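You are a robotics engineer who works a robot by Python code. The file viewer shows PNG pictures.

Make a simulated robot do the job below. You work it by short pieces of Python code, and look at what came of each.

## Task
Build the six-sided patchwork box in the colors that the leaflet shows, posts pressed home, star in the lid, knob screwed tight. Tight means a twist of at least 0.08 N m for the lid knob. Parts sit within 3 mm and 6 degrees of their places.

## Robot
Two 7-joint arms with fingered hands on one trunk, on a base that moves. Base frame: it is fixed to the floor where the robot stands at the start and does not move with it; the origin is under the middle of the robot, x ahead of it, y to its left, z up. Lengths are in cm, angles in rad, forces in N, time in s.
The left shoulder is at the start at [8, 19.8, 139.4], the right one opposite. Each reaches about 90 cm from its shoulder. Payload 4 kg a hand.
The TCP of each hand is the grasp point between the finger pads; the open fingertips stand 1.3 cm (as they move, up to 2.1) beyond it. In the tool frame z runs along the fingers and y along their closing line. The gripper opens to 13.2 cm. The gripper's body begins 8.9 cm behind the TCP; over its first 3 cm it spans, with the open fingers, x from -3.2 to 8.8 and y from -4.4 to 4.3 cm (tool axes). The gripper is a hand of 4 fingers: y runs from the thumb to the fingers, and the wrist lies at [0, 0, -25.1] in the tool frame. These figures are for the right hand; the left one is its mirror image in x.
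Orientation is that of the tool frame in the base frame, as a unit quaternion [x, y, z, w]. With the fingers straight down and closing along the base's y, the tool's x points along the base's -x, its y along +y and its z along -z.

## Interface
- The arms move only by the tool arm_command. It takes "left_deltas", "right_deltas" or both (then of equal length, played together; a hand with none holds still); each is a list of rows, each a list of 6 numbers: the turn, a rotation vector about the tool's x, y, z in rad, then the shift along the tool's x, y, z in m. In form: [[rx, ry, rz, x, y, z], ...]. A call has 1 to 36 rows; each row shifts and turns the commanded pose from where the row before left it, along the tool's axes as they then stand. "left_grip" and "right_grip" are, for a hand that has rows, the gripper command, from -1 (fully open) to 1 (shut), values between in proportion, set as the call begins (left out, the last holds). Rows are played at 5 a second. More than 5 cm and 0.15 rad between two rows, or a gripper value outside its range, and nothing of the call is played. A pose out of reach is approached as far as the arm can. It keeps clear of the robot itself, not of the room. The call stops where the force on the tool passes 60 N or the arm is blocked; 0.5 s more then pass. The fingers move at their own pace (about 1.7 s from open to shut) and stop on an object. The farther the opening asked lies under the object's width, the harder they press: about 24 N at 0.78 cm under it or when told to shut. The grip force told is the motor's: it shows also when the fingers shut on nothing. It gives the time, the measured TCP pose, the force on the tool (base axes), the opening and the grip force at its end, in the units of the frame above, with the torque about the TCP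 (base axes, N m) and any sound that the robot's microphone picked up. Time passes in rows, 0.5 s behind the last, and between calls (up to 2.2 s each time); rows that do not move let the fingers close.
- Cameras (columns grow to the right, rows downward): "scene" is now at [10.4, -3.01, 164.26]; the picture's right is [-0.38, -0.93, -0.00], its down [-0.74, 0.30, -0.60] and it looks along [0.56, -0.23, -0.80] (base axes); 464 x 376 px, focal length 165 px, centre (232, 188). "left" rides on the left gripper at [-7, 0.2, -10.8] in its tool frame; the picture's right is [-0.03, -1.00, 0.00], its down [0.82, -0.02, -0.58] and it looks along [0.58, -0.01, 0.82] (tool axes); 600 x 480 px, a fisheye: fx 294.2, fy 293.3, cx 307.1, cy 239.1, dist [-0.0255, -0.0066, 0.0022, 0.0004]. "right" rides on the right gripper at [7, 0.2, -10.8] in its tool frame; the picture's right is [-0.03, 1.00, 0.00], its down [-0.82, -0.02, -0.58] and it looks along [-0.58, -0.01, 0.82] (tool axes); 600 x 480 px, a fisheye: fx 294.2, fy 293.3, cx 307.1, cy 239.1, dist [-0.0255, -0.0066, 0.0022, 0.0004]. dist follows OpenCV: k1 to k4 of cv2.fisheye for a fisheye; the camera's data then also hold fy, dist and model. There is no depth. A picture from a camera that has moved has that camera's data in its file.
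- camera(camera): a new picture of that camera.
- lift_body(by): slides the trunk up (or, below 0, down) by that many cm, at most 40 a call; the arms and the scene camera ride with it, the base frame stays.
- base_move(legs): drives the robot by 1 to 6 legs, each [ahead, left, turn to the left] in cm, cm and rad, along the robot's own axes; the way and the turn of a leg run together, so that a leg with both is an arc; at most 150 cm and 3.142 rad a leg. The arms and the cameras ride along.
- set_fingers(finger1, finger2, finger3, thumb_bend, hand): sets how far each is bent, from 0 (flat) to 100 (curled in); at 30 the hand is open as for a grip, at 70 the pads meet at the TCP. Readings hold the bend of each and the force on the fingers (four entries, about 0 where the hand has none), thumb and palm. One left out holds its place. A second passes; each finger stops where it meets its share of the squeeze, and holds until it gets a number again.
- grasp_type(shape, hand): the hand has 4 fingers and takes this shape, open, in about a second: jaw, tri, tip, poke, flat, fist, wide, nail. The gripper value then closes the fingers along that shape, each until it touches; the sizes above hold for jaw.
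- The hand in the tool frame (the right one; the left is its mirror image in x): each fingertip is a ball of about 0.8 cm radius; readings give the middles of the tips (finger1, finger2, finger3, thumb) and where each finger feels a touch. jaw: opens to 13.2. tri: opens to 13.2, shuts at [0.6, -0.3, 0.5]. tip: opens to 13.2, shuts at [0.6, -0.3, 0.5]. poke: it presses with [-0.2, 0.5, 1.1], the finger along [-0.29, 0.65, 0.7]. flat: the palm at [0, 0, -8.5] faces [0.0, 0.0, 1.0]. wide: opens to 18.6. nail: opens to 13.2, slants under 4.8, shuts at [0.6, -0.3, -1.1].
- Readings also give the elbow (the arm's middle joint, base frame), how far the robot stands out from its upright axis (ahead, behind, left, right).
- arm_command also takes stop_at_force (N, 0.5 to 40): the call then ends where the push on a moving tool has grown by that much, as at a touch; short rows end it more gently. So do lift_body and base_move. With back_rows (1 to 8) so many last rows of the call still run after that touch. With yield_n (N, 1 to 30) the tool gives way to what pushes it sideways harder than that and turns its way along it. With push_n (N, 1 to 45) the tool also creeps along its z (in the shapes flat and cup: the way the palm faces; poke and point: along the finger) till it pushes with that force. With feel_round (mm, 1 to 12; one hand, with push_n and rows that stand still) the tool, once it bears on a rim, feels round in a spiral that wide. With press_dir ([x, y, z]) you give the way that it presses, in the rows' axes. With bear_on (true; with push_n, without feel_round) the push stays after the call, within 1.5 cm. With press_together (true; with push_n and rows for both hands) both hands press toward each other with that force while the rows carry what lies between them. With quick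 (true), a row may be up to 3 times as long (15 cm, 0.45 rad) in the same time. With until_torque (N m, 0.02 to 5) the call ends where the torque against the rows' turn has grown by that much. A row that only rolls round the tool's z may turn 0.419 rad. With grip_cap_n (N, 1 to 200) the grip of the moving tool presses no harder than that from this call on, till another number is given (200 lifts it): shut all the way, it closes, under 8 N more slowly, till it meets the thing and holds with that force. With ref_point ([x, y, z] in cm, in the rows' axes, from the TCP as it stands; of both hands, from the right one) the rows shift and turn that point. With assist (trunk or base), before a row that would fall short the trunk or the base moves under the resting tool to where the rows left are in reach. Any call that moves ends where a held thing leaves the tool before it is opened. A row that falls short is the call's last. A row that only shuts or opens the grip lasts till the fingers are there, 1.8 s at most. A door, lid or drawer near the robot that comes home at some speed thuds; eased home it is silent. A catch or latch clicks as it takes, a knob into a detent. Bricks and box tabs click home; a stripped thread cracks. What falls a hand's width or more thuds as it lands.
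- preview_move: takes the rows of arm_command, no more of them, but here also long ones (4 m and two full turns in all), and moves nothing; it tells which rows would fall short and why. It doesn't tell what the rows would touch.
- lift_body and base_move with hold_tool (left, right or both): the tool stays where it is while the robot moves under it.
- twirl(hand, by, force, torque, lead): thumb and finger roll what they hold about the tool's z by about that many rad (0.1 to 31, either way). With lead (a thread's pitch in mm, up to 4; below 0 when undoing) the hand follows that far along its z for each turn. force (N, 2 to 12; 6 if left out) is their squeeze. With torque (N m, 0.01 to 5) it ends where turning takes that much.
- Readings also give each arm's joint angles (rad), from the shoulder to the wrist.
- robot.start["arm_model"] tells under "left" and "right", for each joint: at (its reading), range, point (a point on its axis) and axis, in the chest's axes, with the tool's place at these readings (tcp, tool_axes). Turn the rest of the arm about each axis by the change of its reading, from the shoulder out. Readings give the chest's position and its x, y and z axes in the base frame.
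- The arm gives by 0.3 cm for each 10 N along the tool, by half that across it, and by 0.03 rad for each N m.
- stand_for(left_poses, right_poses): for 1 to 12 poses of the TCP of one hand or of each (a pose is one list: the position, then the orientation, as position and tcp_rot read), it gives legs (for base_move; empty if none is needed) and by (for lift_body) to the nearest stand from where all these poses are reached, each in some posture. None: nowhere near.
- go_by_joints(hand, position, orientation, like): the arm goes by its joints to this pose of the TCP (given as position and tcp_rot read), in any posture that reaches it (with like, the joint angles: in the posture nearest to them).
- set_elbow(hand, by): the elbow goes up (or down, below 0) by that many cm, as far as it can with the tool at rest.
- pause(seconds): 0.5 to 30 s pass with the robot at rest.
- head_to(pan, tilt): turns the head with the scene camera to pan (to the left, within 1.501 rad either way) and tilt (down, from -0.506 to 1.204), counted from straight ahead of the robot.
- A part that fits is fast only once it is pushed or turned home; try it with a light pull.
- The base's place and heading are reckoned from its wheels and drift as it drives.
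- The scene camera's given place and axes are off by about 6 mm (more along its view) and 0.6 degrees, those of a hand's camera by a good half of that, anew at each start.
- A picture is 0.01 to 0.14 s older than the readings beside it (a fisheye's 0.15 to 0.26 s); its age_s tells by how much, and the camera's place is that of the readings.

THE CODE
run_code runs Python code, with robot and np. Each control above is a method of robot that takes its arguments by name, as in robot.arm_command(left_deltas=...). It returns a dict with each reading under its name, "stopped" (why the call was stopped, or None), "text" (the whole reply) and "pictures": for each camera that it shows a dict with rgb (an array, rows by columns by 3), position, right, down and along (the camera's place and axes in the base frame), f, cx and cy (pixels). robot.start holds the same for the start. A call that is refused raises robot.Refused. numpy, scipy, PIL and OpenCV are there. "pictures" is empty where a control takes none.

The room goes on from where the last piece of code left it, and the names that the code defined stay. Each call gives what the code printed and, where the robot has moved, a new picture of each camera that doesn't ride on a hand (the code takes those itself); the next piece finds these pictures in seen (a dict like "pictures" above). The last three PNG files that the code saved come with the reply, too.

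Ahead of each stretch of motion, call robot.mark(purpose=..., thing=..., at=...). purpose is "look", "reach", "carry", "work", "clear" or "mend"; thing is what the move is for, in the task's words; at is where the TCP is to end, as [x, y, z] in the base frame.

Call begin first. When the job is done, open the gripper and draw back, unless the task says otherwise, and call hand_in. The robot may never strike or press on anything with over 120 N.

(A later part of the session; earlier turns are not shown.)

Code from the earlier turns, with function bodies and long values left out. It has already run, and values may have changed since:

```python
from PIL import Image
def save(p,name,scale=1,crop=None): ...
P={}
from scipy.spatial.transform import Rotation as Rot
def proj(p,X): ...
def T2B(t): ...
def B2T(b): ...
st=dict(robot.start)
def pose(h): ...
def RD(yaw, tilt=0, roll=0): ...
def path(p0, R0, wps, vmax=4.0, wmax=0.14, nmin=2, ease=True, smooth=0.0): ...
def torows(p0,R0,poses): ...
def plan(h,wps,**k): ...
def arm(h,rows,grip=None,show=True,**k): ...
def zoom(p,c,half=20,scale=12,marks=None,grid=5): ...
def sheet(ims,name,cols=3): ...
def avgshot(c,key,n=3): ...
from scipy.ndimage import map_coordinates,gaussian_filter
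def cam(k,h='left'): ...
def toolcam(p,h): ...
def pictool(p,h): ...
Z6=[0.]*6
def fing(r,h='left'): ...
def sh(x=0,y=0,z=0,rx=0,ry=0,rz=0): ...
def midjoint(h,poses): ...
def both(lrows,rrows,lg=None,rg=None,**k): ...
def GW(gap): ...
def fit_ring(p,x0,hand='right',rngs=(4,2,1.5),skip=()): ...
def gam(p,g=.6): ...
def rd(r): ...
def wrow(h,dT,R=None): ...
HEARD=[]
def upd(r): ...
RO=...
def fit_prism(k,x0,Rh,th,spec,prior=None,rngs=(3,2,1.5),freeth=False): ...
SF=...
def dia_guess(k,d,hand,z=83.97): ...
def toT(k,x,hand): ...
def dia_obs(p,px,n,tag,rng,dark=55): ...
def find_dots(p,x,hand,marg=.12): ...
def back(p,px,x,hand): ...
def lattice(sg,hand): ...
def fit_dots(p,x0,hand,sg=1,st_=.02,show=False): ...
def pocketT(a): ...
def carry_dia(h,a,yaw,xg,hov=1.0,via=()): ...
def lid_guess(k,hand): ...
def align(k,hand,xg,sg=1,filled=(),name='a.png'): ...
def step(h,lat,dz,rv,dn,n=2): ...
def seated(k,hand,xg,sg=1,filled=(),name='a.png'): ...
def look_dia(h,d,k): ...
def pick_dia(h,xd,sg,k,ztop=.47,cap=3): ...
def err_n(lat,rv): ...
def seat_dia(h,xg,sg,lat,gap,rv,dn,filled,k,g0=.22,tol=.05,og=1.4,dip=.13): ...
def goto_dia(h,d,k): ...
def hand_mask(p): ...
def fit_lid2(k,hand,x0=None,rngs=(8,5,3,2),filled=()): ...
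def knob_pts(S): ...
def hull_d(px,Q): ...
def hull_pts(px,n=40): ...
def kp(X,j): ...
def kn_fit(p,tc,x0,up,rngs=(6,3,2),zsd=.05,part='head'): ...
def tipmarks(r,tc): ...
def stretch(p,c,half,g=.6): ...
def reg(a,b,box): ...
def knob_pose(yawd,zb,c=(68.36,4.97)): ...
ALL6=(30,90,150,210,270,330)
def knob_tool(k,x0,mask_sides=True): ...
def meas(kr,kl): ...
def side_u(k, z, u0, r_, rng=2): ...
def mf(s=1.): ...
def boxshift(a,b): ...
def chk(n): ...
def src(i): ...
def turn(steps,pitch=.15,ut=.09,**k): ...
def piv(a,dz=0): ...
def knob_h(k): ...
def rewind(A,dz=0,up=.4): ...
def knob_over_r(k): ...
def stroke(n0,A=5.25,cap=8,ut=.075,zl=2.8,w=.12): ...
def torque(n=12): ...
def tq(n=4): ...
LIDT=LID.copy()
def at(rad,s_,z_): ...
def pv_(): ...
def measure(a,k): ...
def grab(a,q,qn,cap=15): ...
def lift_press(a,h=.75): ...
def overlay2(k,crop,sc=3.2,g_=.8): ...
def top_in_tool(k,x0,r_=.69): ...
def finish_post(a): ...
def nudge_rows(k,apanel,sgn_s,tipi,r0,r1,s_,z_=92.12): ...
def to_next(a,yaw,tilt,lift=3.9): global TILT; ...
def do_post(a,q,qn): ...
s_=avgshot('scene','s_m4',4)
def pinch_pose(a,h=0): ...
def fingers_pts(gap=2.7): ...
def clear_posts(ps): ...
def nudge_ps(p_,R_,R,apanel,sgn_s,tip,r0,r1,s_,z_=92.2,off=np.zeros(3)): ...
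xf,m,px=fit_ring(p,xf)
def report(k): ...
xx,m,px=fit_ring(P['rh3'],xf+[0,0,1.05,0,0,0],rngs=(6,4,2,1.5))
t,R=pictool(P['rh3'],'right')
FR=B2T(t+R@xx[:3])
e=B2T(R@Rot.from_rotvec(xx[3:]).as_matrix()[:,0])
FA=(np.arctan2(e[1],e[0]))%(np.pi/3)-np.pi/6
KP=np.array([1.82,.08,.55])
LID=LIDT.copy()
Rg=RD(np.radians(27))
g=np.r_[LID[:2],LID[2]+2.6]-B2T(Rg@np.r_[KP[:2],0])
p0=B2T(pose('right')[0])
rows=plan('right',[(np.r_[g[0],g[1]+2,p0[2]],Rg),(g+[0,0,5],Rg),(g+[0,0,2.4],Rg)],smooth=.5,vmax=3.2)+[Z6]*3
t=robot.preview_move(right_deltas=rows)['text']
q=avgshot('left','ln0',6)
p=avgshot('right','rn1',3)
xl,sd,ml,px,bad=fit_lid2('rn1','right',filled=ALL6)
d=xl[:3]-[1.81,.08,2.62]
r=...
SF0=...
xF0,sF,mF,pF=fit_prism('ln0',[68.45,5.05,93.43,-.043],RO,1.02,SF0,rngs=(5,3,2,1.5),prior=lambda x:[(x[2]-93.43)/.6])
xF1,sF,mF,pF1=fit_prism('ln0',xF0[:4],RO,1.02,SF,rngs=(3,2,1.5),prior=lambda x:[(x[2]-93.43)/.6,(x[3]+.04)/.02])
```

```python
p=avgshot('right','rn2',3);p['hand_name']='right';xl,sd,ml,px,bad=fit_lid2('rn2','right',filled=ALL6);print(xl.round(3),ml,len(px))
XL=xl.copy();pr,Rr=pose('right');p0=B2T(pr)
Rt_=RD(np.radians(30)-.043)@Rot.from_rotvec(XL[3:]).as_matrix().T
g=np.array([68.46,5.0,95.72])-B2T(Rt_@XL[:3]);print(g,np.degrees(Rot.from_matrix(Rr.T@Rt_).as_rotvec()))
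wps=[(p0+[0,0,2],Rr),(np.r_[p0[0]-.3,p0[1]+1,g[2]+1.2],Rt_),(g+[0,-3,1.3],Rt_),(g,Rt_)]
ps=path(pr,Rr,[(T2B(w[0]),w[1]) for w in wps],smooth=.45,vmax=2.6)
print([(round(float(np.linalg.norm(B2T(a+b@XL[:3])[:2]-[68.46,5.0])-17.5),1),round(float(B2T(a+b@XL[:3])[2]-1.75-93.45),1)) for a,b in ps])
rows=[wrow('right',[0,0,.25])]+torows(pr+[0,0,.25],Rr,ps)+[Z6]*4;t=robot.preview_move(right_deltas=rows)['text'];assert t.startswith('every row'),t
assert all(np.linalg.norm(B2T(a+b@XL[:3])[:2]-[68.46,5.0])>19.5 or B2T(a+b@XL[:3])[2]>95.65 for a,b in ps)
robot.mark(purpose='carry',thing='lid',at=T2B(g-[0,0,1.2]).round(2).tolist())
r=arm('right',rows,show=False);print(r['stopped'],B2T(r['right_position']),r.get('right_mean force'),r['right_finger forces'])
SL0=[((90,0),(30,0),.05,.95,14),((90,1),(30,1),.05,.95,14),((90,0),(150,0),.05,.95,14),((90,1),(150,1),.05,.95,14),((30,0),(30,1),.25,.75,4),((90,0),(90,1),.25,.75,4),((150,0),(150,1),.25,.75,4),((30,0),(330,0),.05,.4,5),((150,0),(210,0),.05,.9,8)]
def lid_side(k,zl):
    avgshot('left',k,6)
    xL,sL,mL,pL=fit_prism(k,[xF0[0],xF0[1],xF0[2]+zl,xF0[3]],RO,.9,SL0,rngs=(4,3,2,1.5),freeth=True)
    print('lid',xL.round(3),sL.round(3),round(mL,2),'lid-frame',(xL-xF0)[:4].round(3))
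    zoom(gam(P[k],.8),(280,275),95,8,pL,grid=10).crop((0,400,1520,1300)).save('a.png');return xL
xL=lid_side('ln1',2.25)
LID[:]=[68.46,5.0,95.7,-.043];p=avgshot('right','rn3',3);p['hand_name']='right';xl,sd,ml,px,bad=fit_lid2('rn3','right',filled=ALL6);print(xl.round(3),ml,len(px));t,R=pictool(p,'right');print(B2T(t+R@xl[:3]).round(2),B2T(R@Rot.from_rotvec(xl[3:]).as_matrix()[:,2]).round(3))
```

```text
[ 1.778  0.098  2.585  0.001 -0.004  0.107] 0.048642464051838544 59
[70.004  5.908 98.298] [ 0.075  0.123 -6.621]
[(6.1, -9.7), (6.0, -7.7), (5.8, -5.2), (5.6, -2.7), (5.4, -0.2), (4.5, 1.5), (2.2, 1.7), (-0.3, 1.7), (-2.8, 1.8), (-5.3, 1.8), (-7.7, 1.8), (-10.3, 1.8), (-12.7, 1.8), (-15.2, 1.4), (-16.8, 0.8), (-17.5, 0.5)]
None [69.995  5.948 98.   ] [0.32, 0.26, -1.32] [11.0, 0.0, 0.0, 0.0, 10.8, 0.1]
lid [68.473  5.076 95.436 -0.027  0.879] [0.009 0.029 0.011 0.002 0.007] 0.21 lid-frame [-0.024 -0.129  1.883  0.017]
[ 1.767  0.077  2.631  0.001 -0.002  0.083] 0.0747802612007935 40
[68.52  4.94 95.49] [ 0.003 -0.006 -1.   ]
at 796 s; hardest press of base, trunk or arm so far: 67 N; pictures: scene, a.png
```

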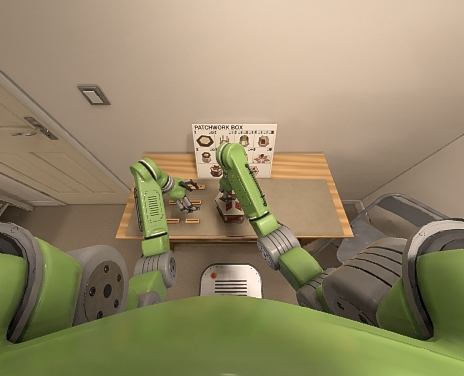

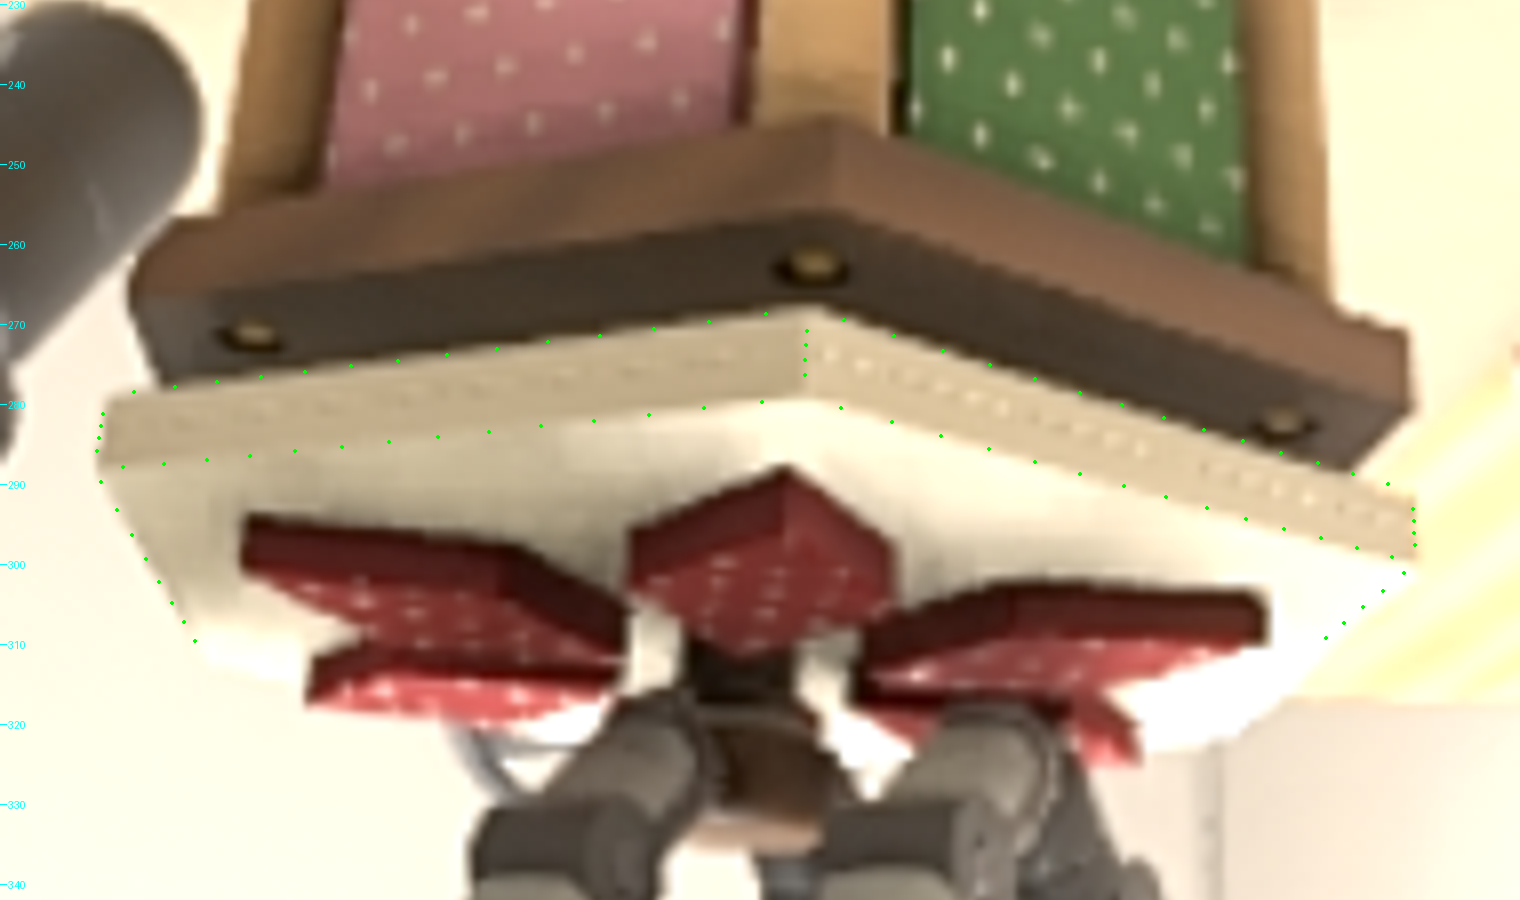

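```python
KP=np.r_[xl[:2],.55];pr,Rr=pose('right');dt=Rr.T@T2B(np.array([.02,.11,0]))
row=np.array(piv(.016))+np.array(sh(*dt))
r=arm('right',[(row*.6).tolist(),(row*.4).tolist()]+[Z6]*4,stop_at_force=1.2,show=False);print(r['stopped'],B2T(r['right_position']),r.get('right_mean force'))
xL=lid_side('ln2',1.88)
# same fit on the picture of the lid as it sat before, for its bias
xa,_,_,_=fit_prism('lk2',[68.4,5.0,93.43,-.04],RO,1.02,[((90,0),(30,0),.05,.95,14),((90,1),(30,1),.05,.9,14),((90,0),(150,0),.05,.9,14),((90,1),(150,1),.05,.85,12),((30,0),(30,1),.25,.75,4),((90,0),(90,1),.25,.75,4),((150,0),(150,1),.25,.75,4)],rngs=(3,2,1.5),prior=lambda x:[(x[2]-93.43)/.6])
xb_,_,_,_=fit_prism('lk2',[xa[0],xa[1],xa[2]+.9,xa[3]],RO,.88,SL0,rngs=(3,2,1.5),freeth=True);print('seated before',(xb_-xa)[:4].round(3))
```

```text
None [70.109  6.038 98.14 ] [0.24, 0.34, -1.56]
lid [68.506  4.948 95.458 -0.046  0.886] [0.011 0.037 0.014 0.002 0.007] 0.16 lid-frame [ 0.01  -0.257  1.905 -0.002]
seated before [-0.012  0.061  0.907  0.002]
at 797 s; hardest press of base, trunk or arm so far: 67 N; pictures: scene, a.png
```

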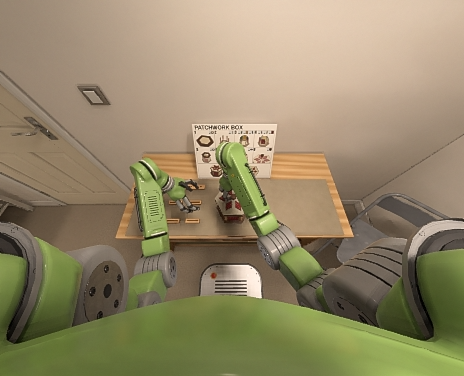

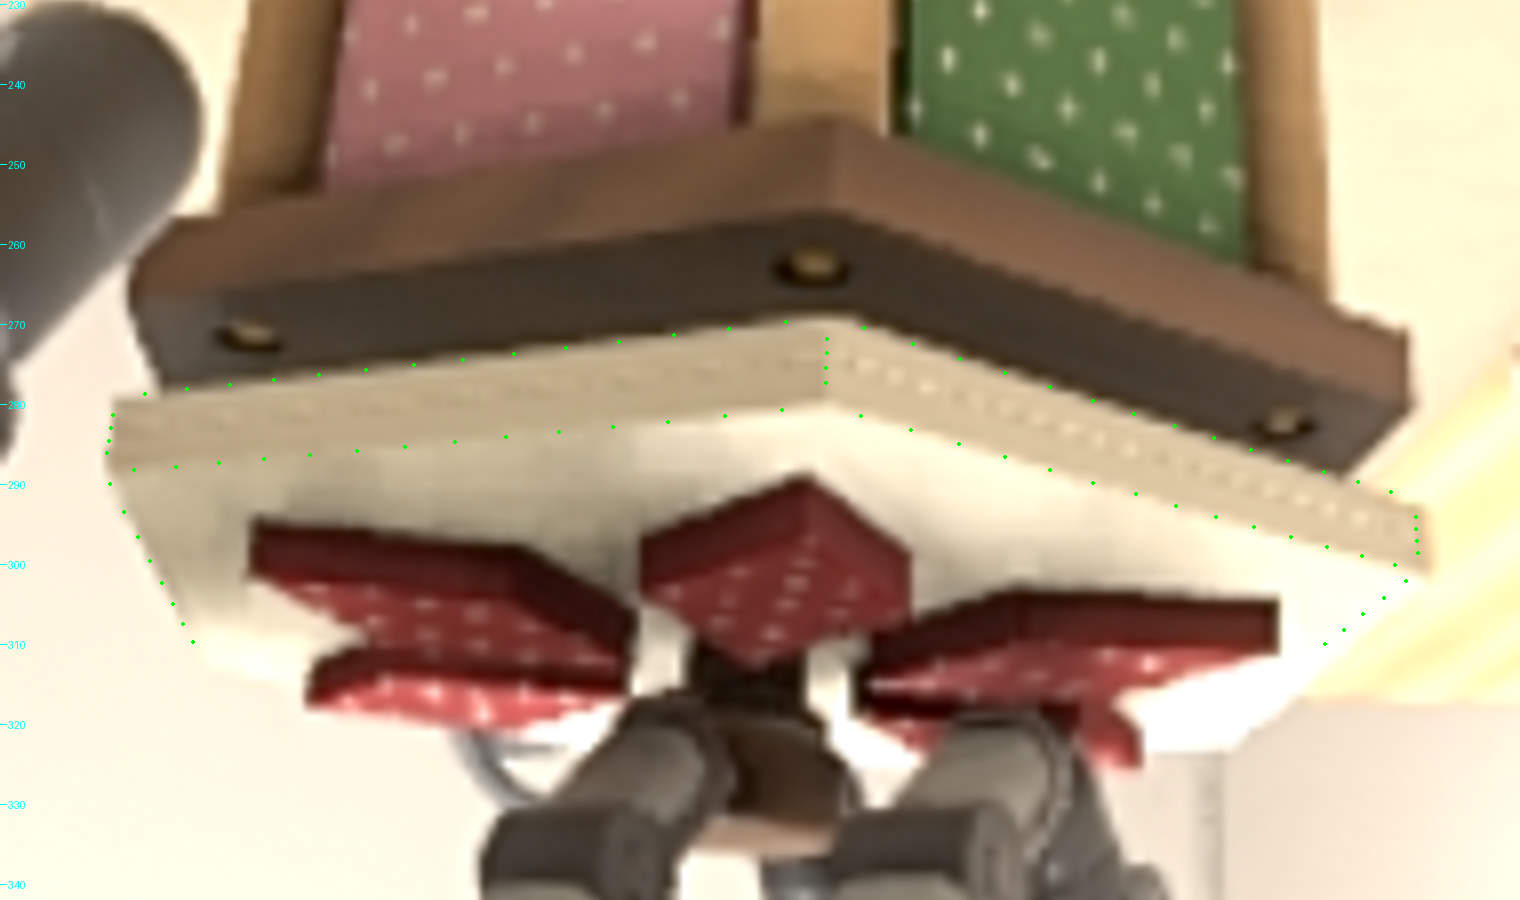

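```python
def corner_off(k,x,a,th,ch,zs=(.25,.4,.55,.7)):
    pc=cam(k);img=np.asarray(P[k]['rgb'],float)@np.array(ch,float);out=[]
    for s_ in zs:
        X=np.array([x[0]+RO*np.cos(np.radians(a)+x[3]),x[1]+RO*np.sin(np.radians(a)+x[3]),x[2]-s_*th]);px=proj(pc,T2B(X));ss=np.arange(-4,4.01,.1)
        v=map_coordinates(img,[np.full_like(ss,px[1]),px[0]+ss],order=3);g=np.abs(np.gradient(gaussian_filter1d(v,4)));i=g.argmax();w=np.clip(g-.5*g[i],0,None)*(np.abs(ss-ss[i])<1.5);out.append(px[0]+(w*ss).sum()/w.sum())
    return np.array(out)
from scipy.ndimage import gaussian_filter1d,map_coordinates
ims=[]
for k,x in(('ln0',xF0),('ln2',xF0),('ln1',np.array([68.473,5.076,95.436,-.027])),('ln2',xL)):
    pc=cam(k)
    for a in(150,30):
        px=proj(pc,T2B(np.array([x[0]+RO*np.cos(np.radians(a)+x[3]),x[1]+RO*np.sin(np.radians(a)+x[3]),x[2]-.45])));ims.append(zoom(P[k],px,10,18,[px]))
        print(k,a,px.round(2),[corner_off(k,x,a,.9,ch).round(2).tolist() for ch in((1,1,1),(0,0,1))])
sheet(ims,'a.png',4)
```

```text
ln0 150 [200.78 262.52] [[200.36, 200.7, 201.34, 202.51], [200.36, 200.69, 201.33, 202.51]]
ln0 30 [361.44 275.99] [[361.92, 361.77, 361.7, 361.36], [361.92, 361.77, 361.7, 361.35]]
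ln2 150 [200.65 262.8 ] [[200.33, 200.58, 201.13, 202.33], [200.33, 200.58, 201.13, 202.33]]
ln2 30 [361.09 276.27] [[361.02, 360.8, 360.78, 360.72], [361.01, 360.79, 360.77, 360.72]]
ln1 150 [197.   283.41] [[196.64, 197.37, 197.41, 197.45], [196.64, 197.37, 197.41, 197.45]]
ln1 30 [361.26 295.23] [[361.74, 361.58, 361.51, 361.6], [361.74, 361.58, 361.5, 361.6]]
ln2 150 [198.25 283.71] [[197.62, 198.42, 198.47, 198.51], [197.62, 198.42, 198.47, 198.51]]
ln2 30 [361.58 296.3 ] [[363.81, 363.46, 363.17, 363.09], [363.88, 363.5, 363.14, 363.07]]
at 797 s; hardest press of base, trunk or arm so far: 67 N; pictures: a.png
```

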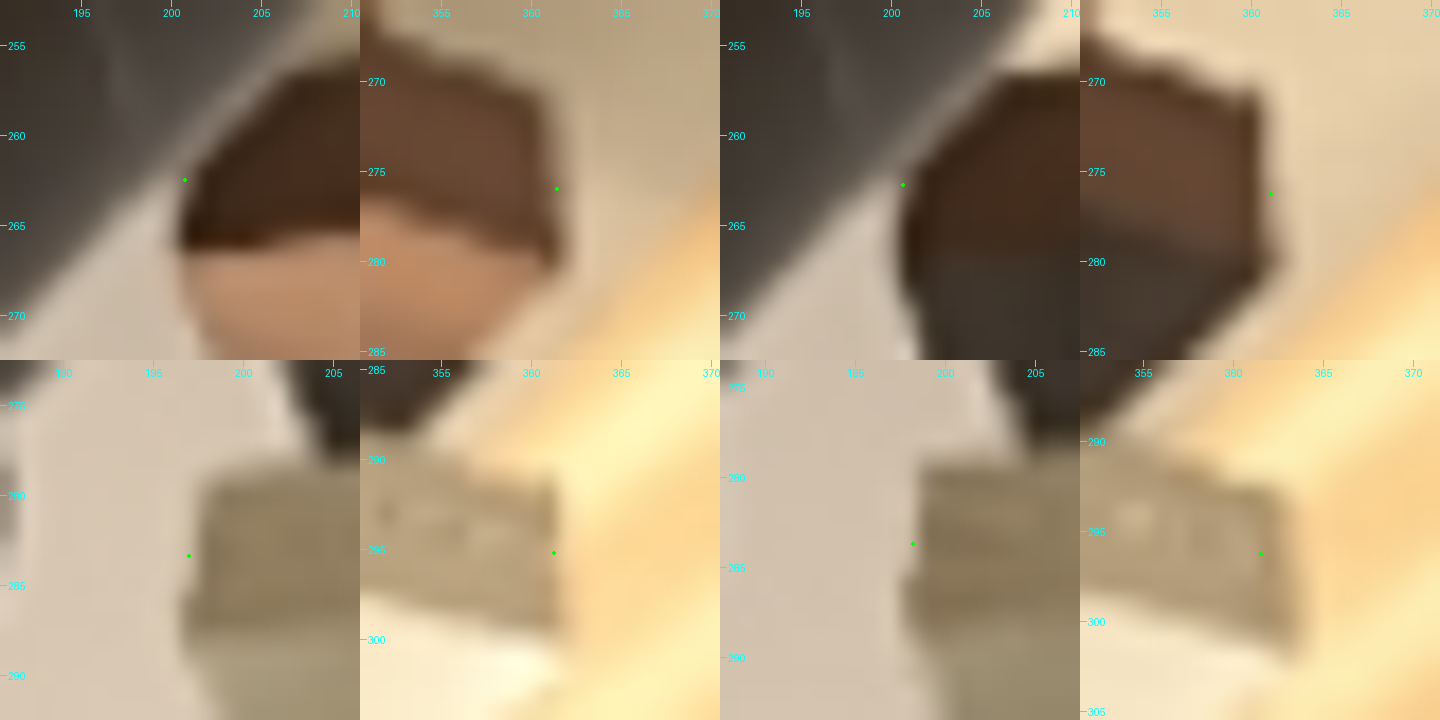

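```python
rows=[wrow('right',[-.045,-.01,-.06]),wrow('right',[-.02,0,-.1])]+[wrow('right',[0,0,-.12])]*3+[Z6]*4
r=arm('right',rows,stop_at_force=1.1,show=False);print(r['stopped'],B2T(r['right_position']),r.get('right_mean force'),r['right_contact_force'])
def lid_side2(k,zl,g0=(0,0)):
    avgshot('left',k,6)
    xF,sF,mF,pF=fit_prism(k,xF0[:4],RO,1.02,SF0[:7],rngs=(2,1.5),prior=lambda x:[(x[2]-xF0[2])/.05,(x[1]-xF0[1])/.05])
    xL,sL,mL,pL=fit_prism(k,[xF[0]+g0[0],xF[1]+g0[1],xF[2]+zl,xF[3]],RO,.88,SL0[:7],rngs=(3,2.5,2,2))
    print('frame',xF.round(3),'lid-frame',(xL-xF)[:4].round(3),round(mL,2))
    pc=cam(k);o=[]
    for x,th in((xF,1.02),(xL,.88)):
        for a in(150,30):
            zs=(.25,.35) if (a==150 and th>1) else (.25,.4,.55,.7)
            md=np.mean([proj(pc,T2B(np.array([x[0]+RO*np.cos(np.radians(a)+x[3]),x[1]+RO*np.sin(np.radians(a)+x[3]),x[2]-s_*th])))[0] for s_ in zs]);o.append(corner_off(k,x,a,th,(1,1,1),zs).mean()-md)
    dl,dr=o[2]-o[0],o[3]-o[1];print('corner resid',np.round(o,2),'=> lid-frame u,v',round((xL-xF)[0]+(dl+dr)/2/11.9,3),round((xL-xF)[1]+(dr-dl)/6.6,3))
    zoom(gam(P[k],.9),(280,270),95,8,np.vstack([pL,pF]),grid=10).crop((0,400,1520,1300)).save('a.png');return xL-xF
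dL=lid_side2('ln3',1.4)
```

```text
None [70.053  6.069 97.5  ] [0.26, -0.09, -1.52] [-0.7, 0.1, -0.5]
frame [68.473  5.197 93.561 -0.047  1.02 ] lid-frame [-0.101 -0.236  1.294 -0.004] 0.18
corner resid [0.19 0.02 0.12 1.76] => lid-frame u,v -0.031 0.039
at 799 s; hardest press of base, trunk or arm so far: 67 N; pictures: scene, a.png
```

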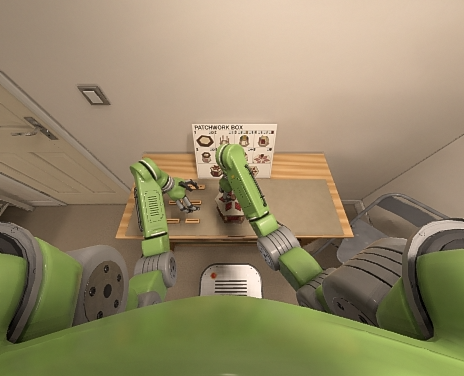

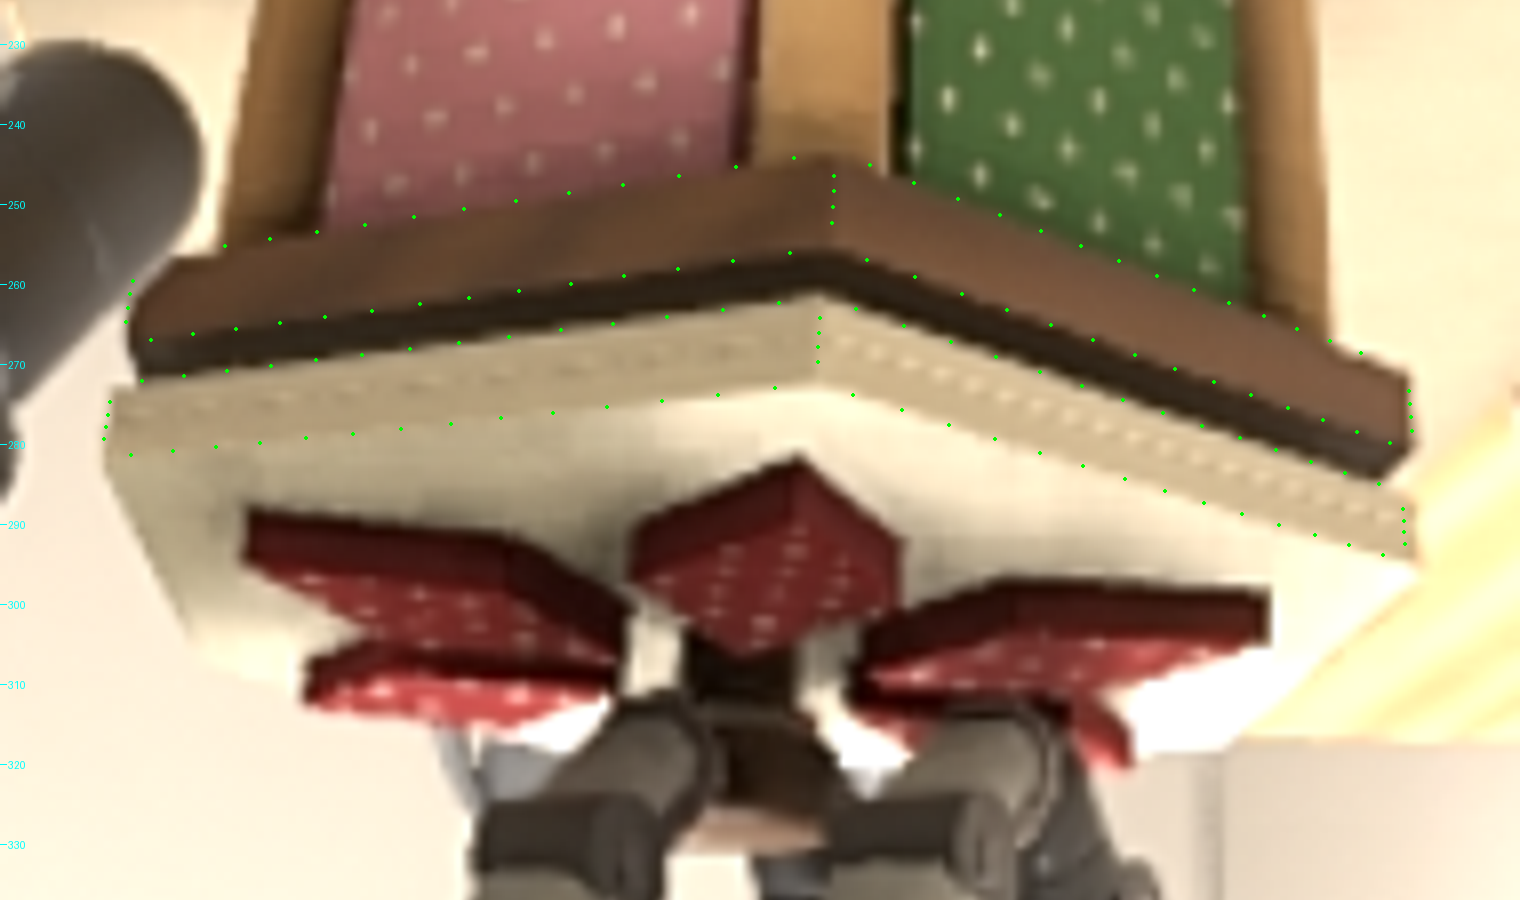

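```python
r=arm('right',[wrow('right',[.01,-.01,-.11])]*2+[Z6]*3,stop_at_force=1.1,show=False);print(r['stopped'],B2T(r['right_position']),r.get('right_mean force'),r['right_contact_force'])
pr,Rr=pose('right');robot.mark(purpose='clear',thing='lid',at=(pr+[0,0,3]).round(2).tolist())
r=arm('right',[Z6]*3,GW(4.6),show=False);print(r['right_finger_gap'],r['right_finger forces'],r.get('right_mean force'),r.get('heard'))
dL=lid_side2('ln4',.9)
LID[:]=[68.46,5.0,94.33,-.043];p=avgshot('right','rn4',4);p['hand_name']='right';xl,sd,ml,px,bad=fit_lid2('rn4','right',filled=ALL6);print(xl.round(3),ml,len(px),knob_over_r('rn4'));t,R=pictool(p,'right');print(B2T(t+R@xl[:3]).round(2),B2T(R@Rot.from_rotvec(xl[3:]).as_matrix()[:,2]).round(3))
zoom(p,(312,180),180,3,grid=0).save('b.png');print(HEARD[-3:])
```

```text
None [69.957  6.17  97.37 ] [0.16, 0.12, -1.74] [-0.3, 0.5, -2.6]
4.54 [0.1, 0.1, 0.1, 0.0, 0.0, 0.0] [0.07, 0.16, -0.49] None
frame [68.469  5.202 93.549 -0.047  1.02 ] lid-frame [0.021 0.051 0.897 0.007] 0.16
corner resid [0.24 0.08 0.08 0.11] => lid-frame u,v 0.015 0.08
[ 1.783  0.067  3.091 -0.008 -0.003  0.088] 0.05689451553285975 43 (np.float64(-0.002), np.float64(0.38), 48, [1.78, 0.07, 3.09])
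[68.51  5.04 94.39] [-0.     0.002 -1.   ]
[(743.2, 'snap'), (754.3, 'snap'), (764.9, 'snap')]
at 802 s; hardest press of base, trunk or arm so far: 67 N; pictures: scene, a.png, b.png
```

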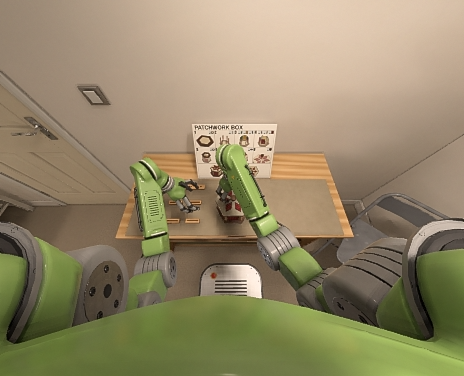

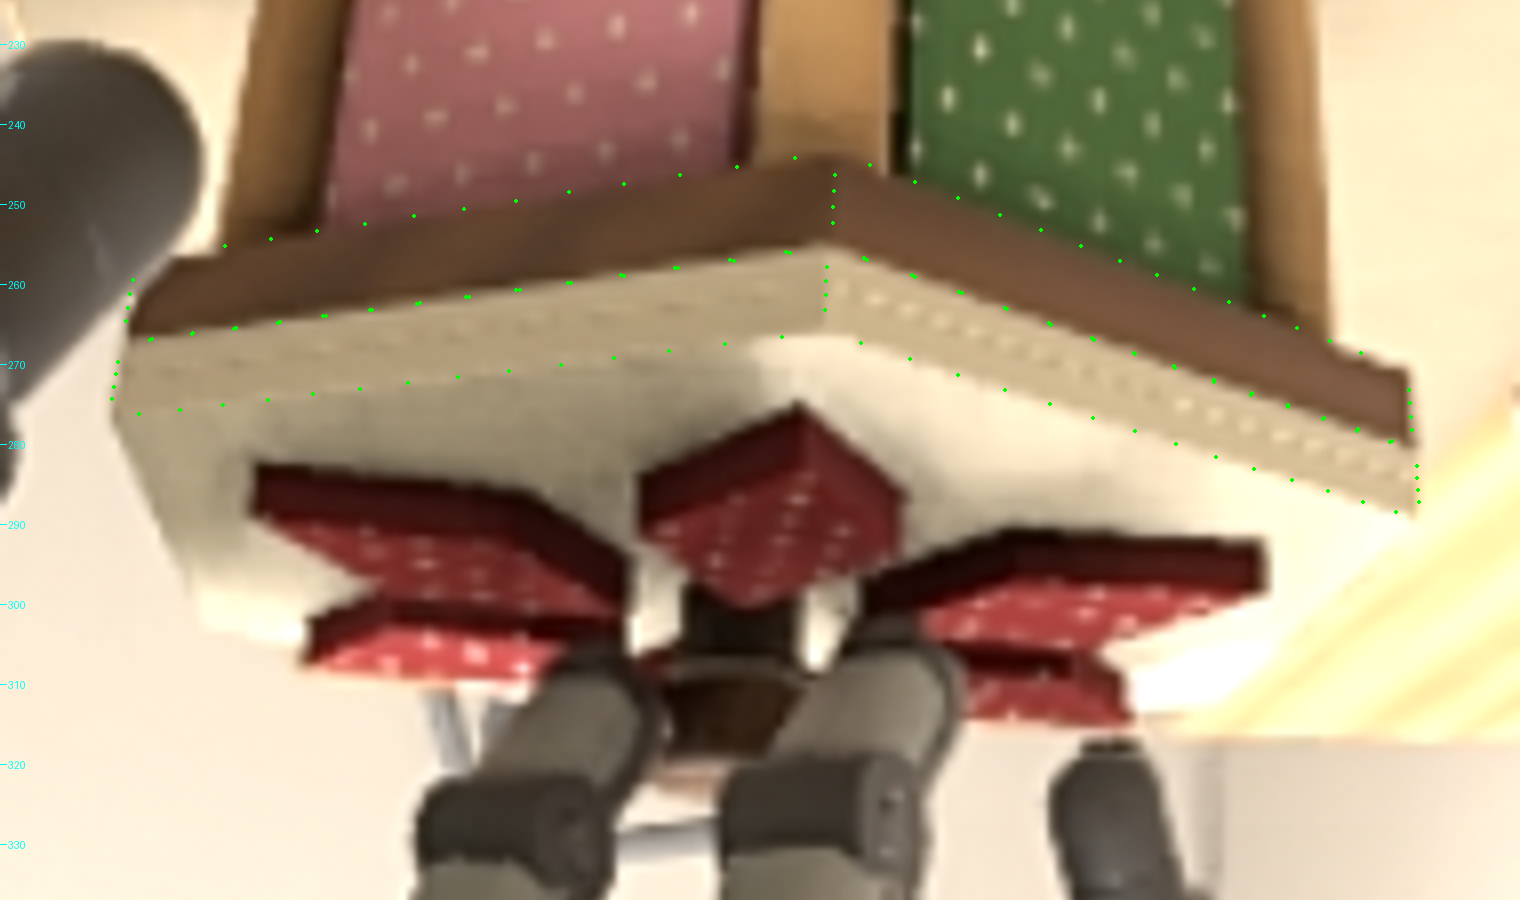

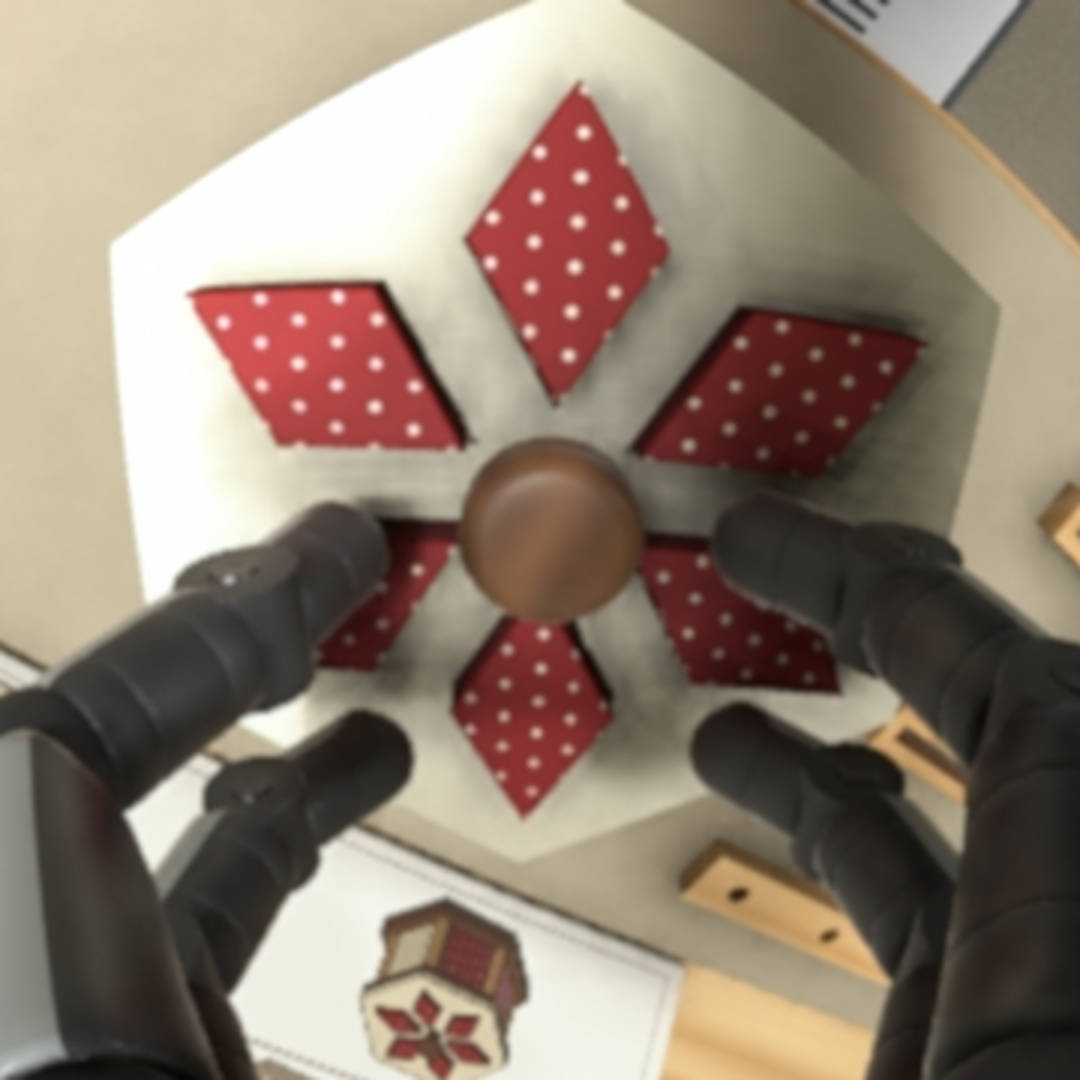

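```python
pr,Rr=pose('right');p0=B2T(pr);Re=RD(np.radians(55));ge=np.array([64,-17,103.5]);pl,Rl=pose('left');gl2=B2T(pl)+[-1,7,4]
print(midjoint('right',[(T2B(ge),Re)]).round(2),midjoint('left',[(T2B(gl2),Rl)]).round(2))
robot.mark(purpose='clear',thing='box',at=T2B(ge).round(2).tolist())
r=arm('right',[wrow('right',[0,0,z_]) for z_ in(.6,1.2,1.5)],show=False)
p0=B2T(pose('right')[0])
Rr_=plan('right',[(p0+[0,-1,2.5],Rr),(ge,Re)],smooth=.5,vmax=3.3)+[Z6]*3;L=plan('left',[(gl2,Rl)],vmax=1.5)
t=robot.preview_move(left_deltas=L+[Z6]*(len(Rr_)-len(L)),right_deltas=Rr_)['text'];assert t.startswith('every row'),t
r=both(L,Rr_,-1,-1)
p=avgshot('right','rz',5);q=avgshot('left','lz',5);s_=avgshot('scene','sz',5)
save(gam(p,.9),'a.png',2);zoom(gam(q,.9),(280,235),90,6,grid=0).save('b.png');zoom(s_,(232,190),75,7,grid=0).save('c.png');print(HEARD[-2:])
```

```text
[[ -4.32 -18.05   0.13  -0.82   2.7   -0.68   0.  ]] [[ 0.81 16.68  0.42 -0.48  2.81 -1.33  0.  ]]
Traceback (most recent call last):
  File "code286", line 7, in <module>
    t=robot.preview_move(left_deltas=L+[Z6]*(len(Rr_)-len(L)),right_deltas=Rr_)['text'];assert t.startswith('every row'),t
                                                                                               ~~~~~~~~~~~~^^^^^^^^^^^^^
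AssertionError: right hand would fall short: row 10 (row 10: the arm would meet the robot's body; short by 0.6 cm and 0.017 rad; no clear posture reaches the last pose from here; it does with the base 0.0 cm ahead and 10.0 to the left; it does with the tool turned by [-0.227, -0.14, 0.0] rad about the base axes; with assist the robot looks for a place from which the rows are in reach)
left fingertips at the last pose, as now bent (base frame): [[69.1, 4.9, 99.0], [68.3, 1.7, 100.6], [78.5, -1.2, 100.5], [79.3, 2.0, 99.0]]
right fingertips at the last pose, as now bent (base frame): [[49.4, -38.4, 102.9], [52.5, -36.6, 102.9], [55.8, -41.7, 102.9], [52.8, -43.6, 102.9]]
at 803 s; hardest press of base, trunk or arm so far: 67 N; pictures: scene
```

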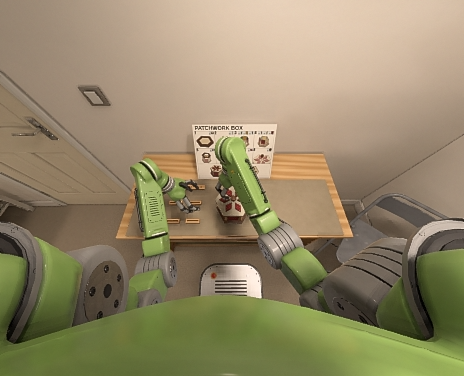

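```python
pr,Rr=pose('right');p0=B2T(pr);Re=RD(np.radians(70));ge=np.array([71,-20,100.5]);gl2=B2T(pl)+[1.5,6,2]
print(midjoint('right',[(T2B(ge),Re)]).round(2),midjoint('left',[(T2B(gl2),Rl)]).round(2))
Rr_=plan('right',[(p0+[.3,-2.5,1.2],Rr),(ge,Re)],smooth=.5,vmax=3.2)+[Z6]*3;L=plan('left',[(gl2,Rl)],vmax=1.2)
t=robot.preview_move(left_deltas=L+[Z6]*(len(Rr_)-len(L)),right_deltas=Rr_)['text'];assert t.startswith('every row'),t
robot.mark(purpose='clear',thing='box',at=T2B(ge).round(2).tolist())
r=both(L,Rr_,-1,-1)
p=avgshot('right','rz',5);q=avgshot('left','lz',5);s_=avgshot('scene','sz',5)
save(gam(p,.9),'a.png',2);zoom(gam(q,.9),(285,240),80,7,grid=0).save('b.png');zoom(s_,(232,180),70,8,grid=0).save('c.png');print(HEARD[-2:])
```

```text
[[  1.05 -18.44   0.18  -0.42   2.51  -0.84   0.  ]] [[ 3.81 18.24  0.37 -0.26  2.77 -1.24  0.  ]]
t=806.2 stop=None
 left T[70.09 29.07 98.24] F[ 0.5  0.3 -0.7] M[ 0.07 -0.    0.  ] gap 13.16 gf 0.0
 right T[ 70.93 -20.23 100.38] F[0.2 0.2 0.5] M[ 0.01 -0.02  0.04] gap 18.6 gf 0.1
[(754.3, 'snap'), (764.9, 'snap')]
at 806 s; hardest press of base, trunk or arm so far: 67 N; pictures: scene, a.png, b.png, c.png
```

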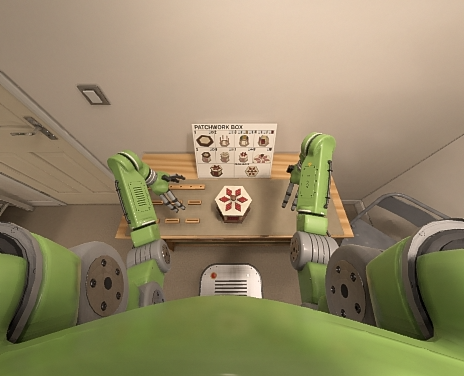

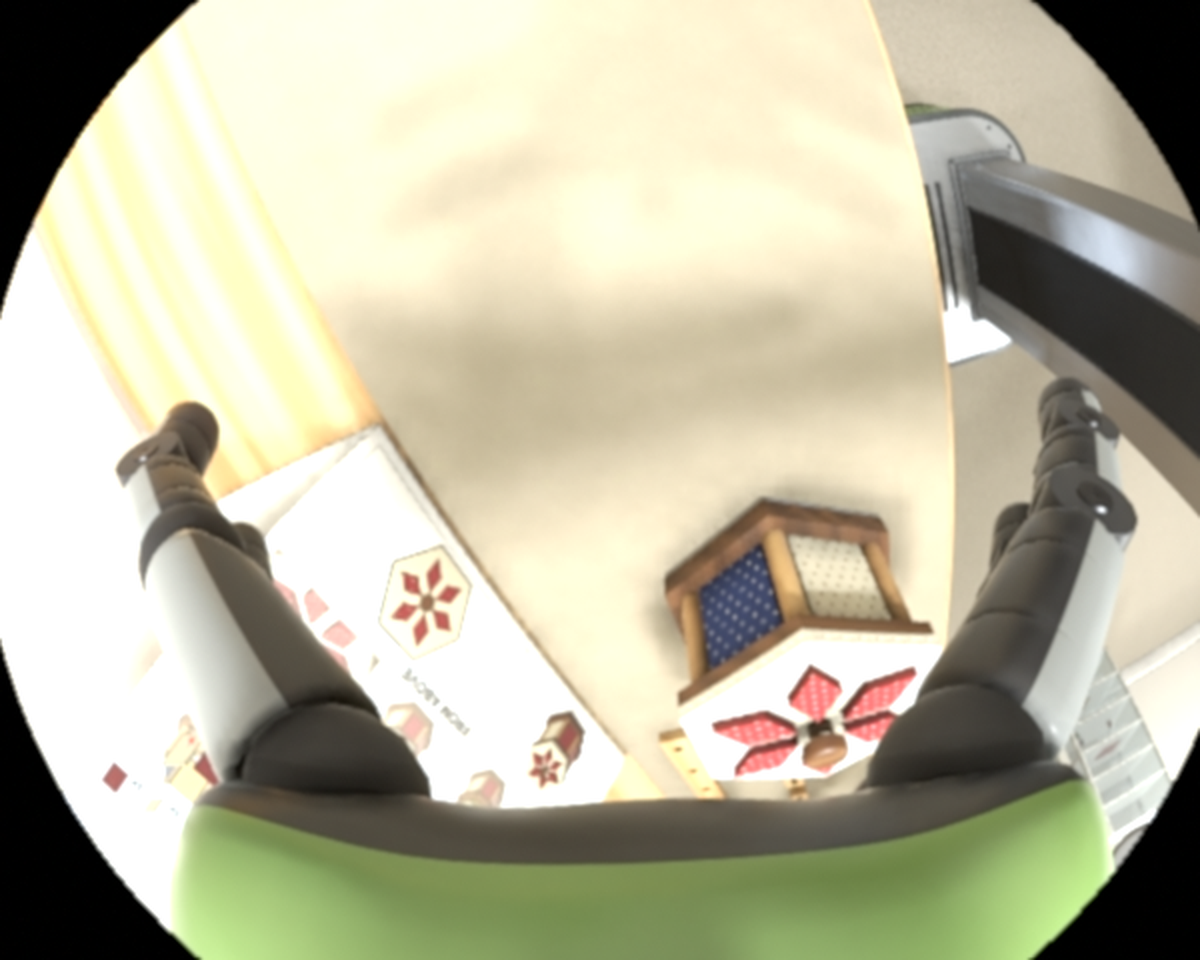

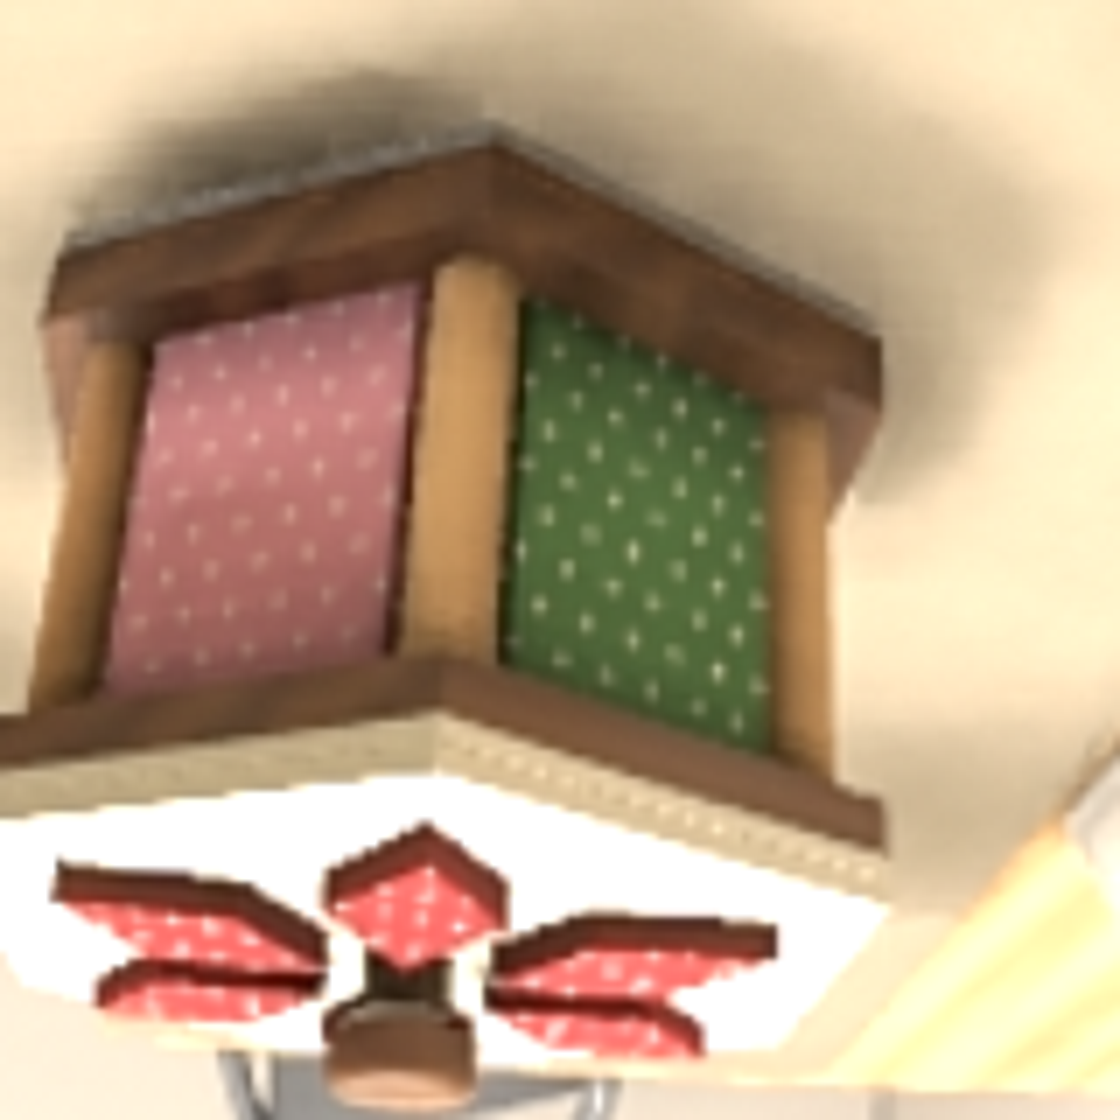

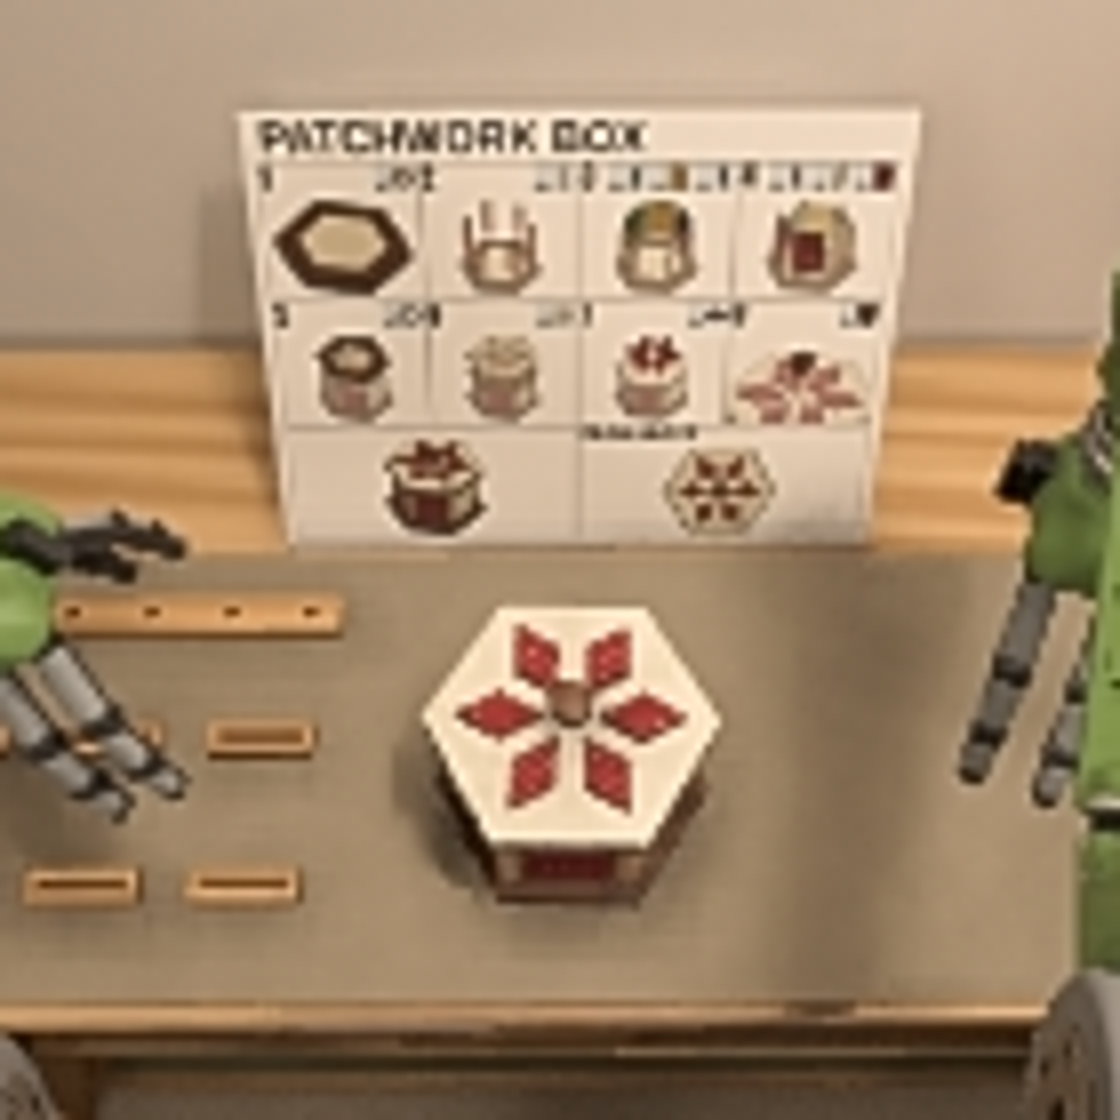

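```python
def grain(k,xl):
    p=P[k];tc=toolcam(p,'right');Rl=Rot.from_rotvec(xl[3:]).as_matrix();s_=np.linspace(-1,1,81);X,Y=np.meshgrid(s_,s_)
    pts=np.c_[X.ravel(),Y.ravel(),np.full(X.size,-2.52)]@Rl.T+xl[:3];px=proj(tc,pts);img=np.asarray(p['rgb'],float)
    v=np.stack([map_coordinates(img[...,c],[px[:,1],px[:,0]],order=3) for c in range(3)],-1).reshape(81,81,3)
    g=np.log(v[...,0]-v[...,2]+1e-3+2);m=np.hypot(X,Y)<.85;best=[]
    for a in np.radians(np.arange(0,180,.5)):
        t=(X*np.cos(a)+Y*np.sin(a))[m];u=(-X*np.sin(a)+Y*np.cos(a))[m];A=np.c_[np.vander(t,7),u];best.append(np.std(g[m]-A@np.linalg.lstsq(A,g[m],rcond=None)[0]))
    w=(g-g[m].min())/(g[m].max()-g[m].min());return np.argmin(best)*.5,min(best),Image.fromarray((np.clip(w,0,1)*m*255).astype(np.uint8)).resize((324,324)).convert('RGB')
ims=[]
for k,x in(('rk27',[2.003,.2,2.516,0,.001,.502]),('rk28',[2.009,.194,2.524,0,-.001,.282]),('rk29',[1.999,.21,2.477,-.008,0,.129]),('rn1',[1.795,.063,2.571,0,-.005,.112]),('rn4',[1.783,.067,3.091,-.008,-.003,.088])):
    a,e,im=grain(k,np.array(x));print(k,'grain angle on the lid',a,round(e,3));ims.append(im)
sheet(ims,'a.png',5)
```

```text
rk27 grain angle on the lid 96.5 0.033
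rk28 grain angle on the lid 114.5 0.032
rk29 grain angle on the lid 116.0 0.039
rn1 grain angle on the lid 114.5 0.032
rn4 grain angle on the lid 116.0 0.024
at 806 s; hardest press of base, trunk or arm so far: 67 N; pictures: a.png
```

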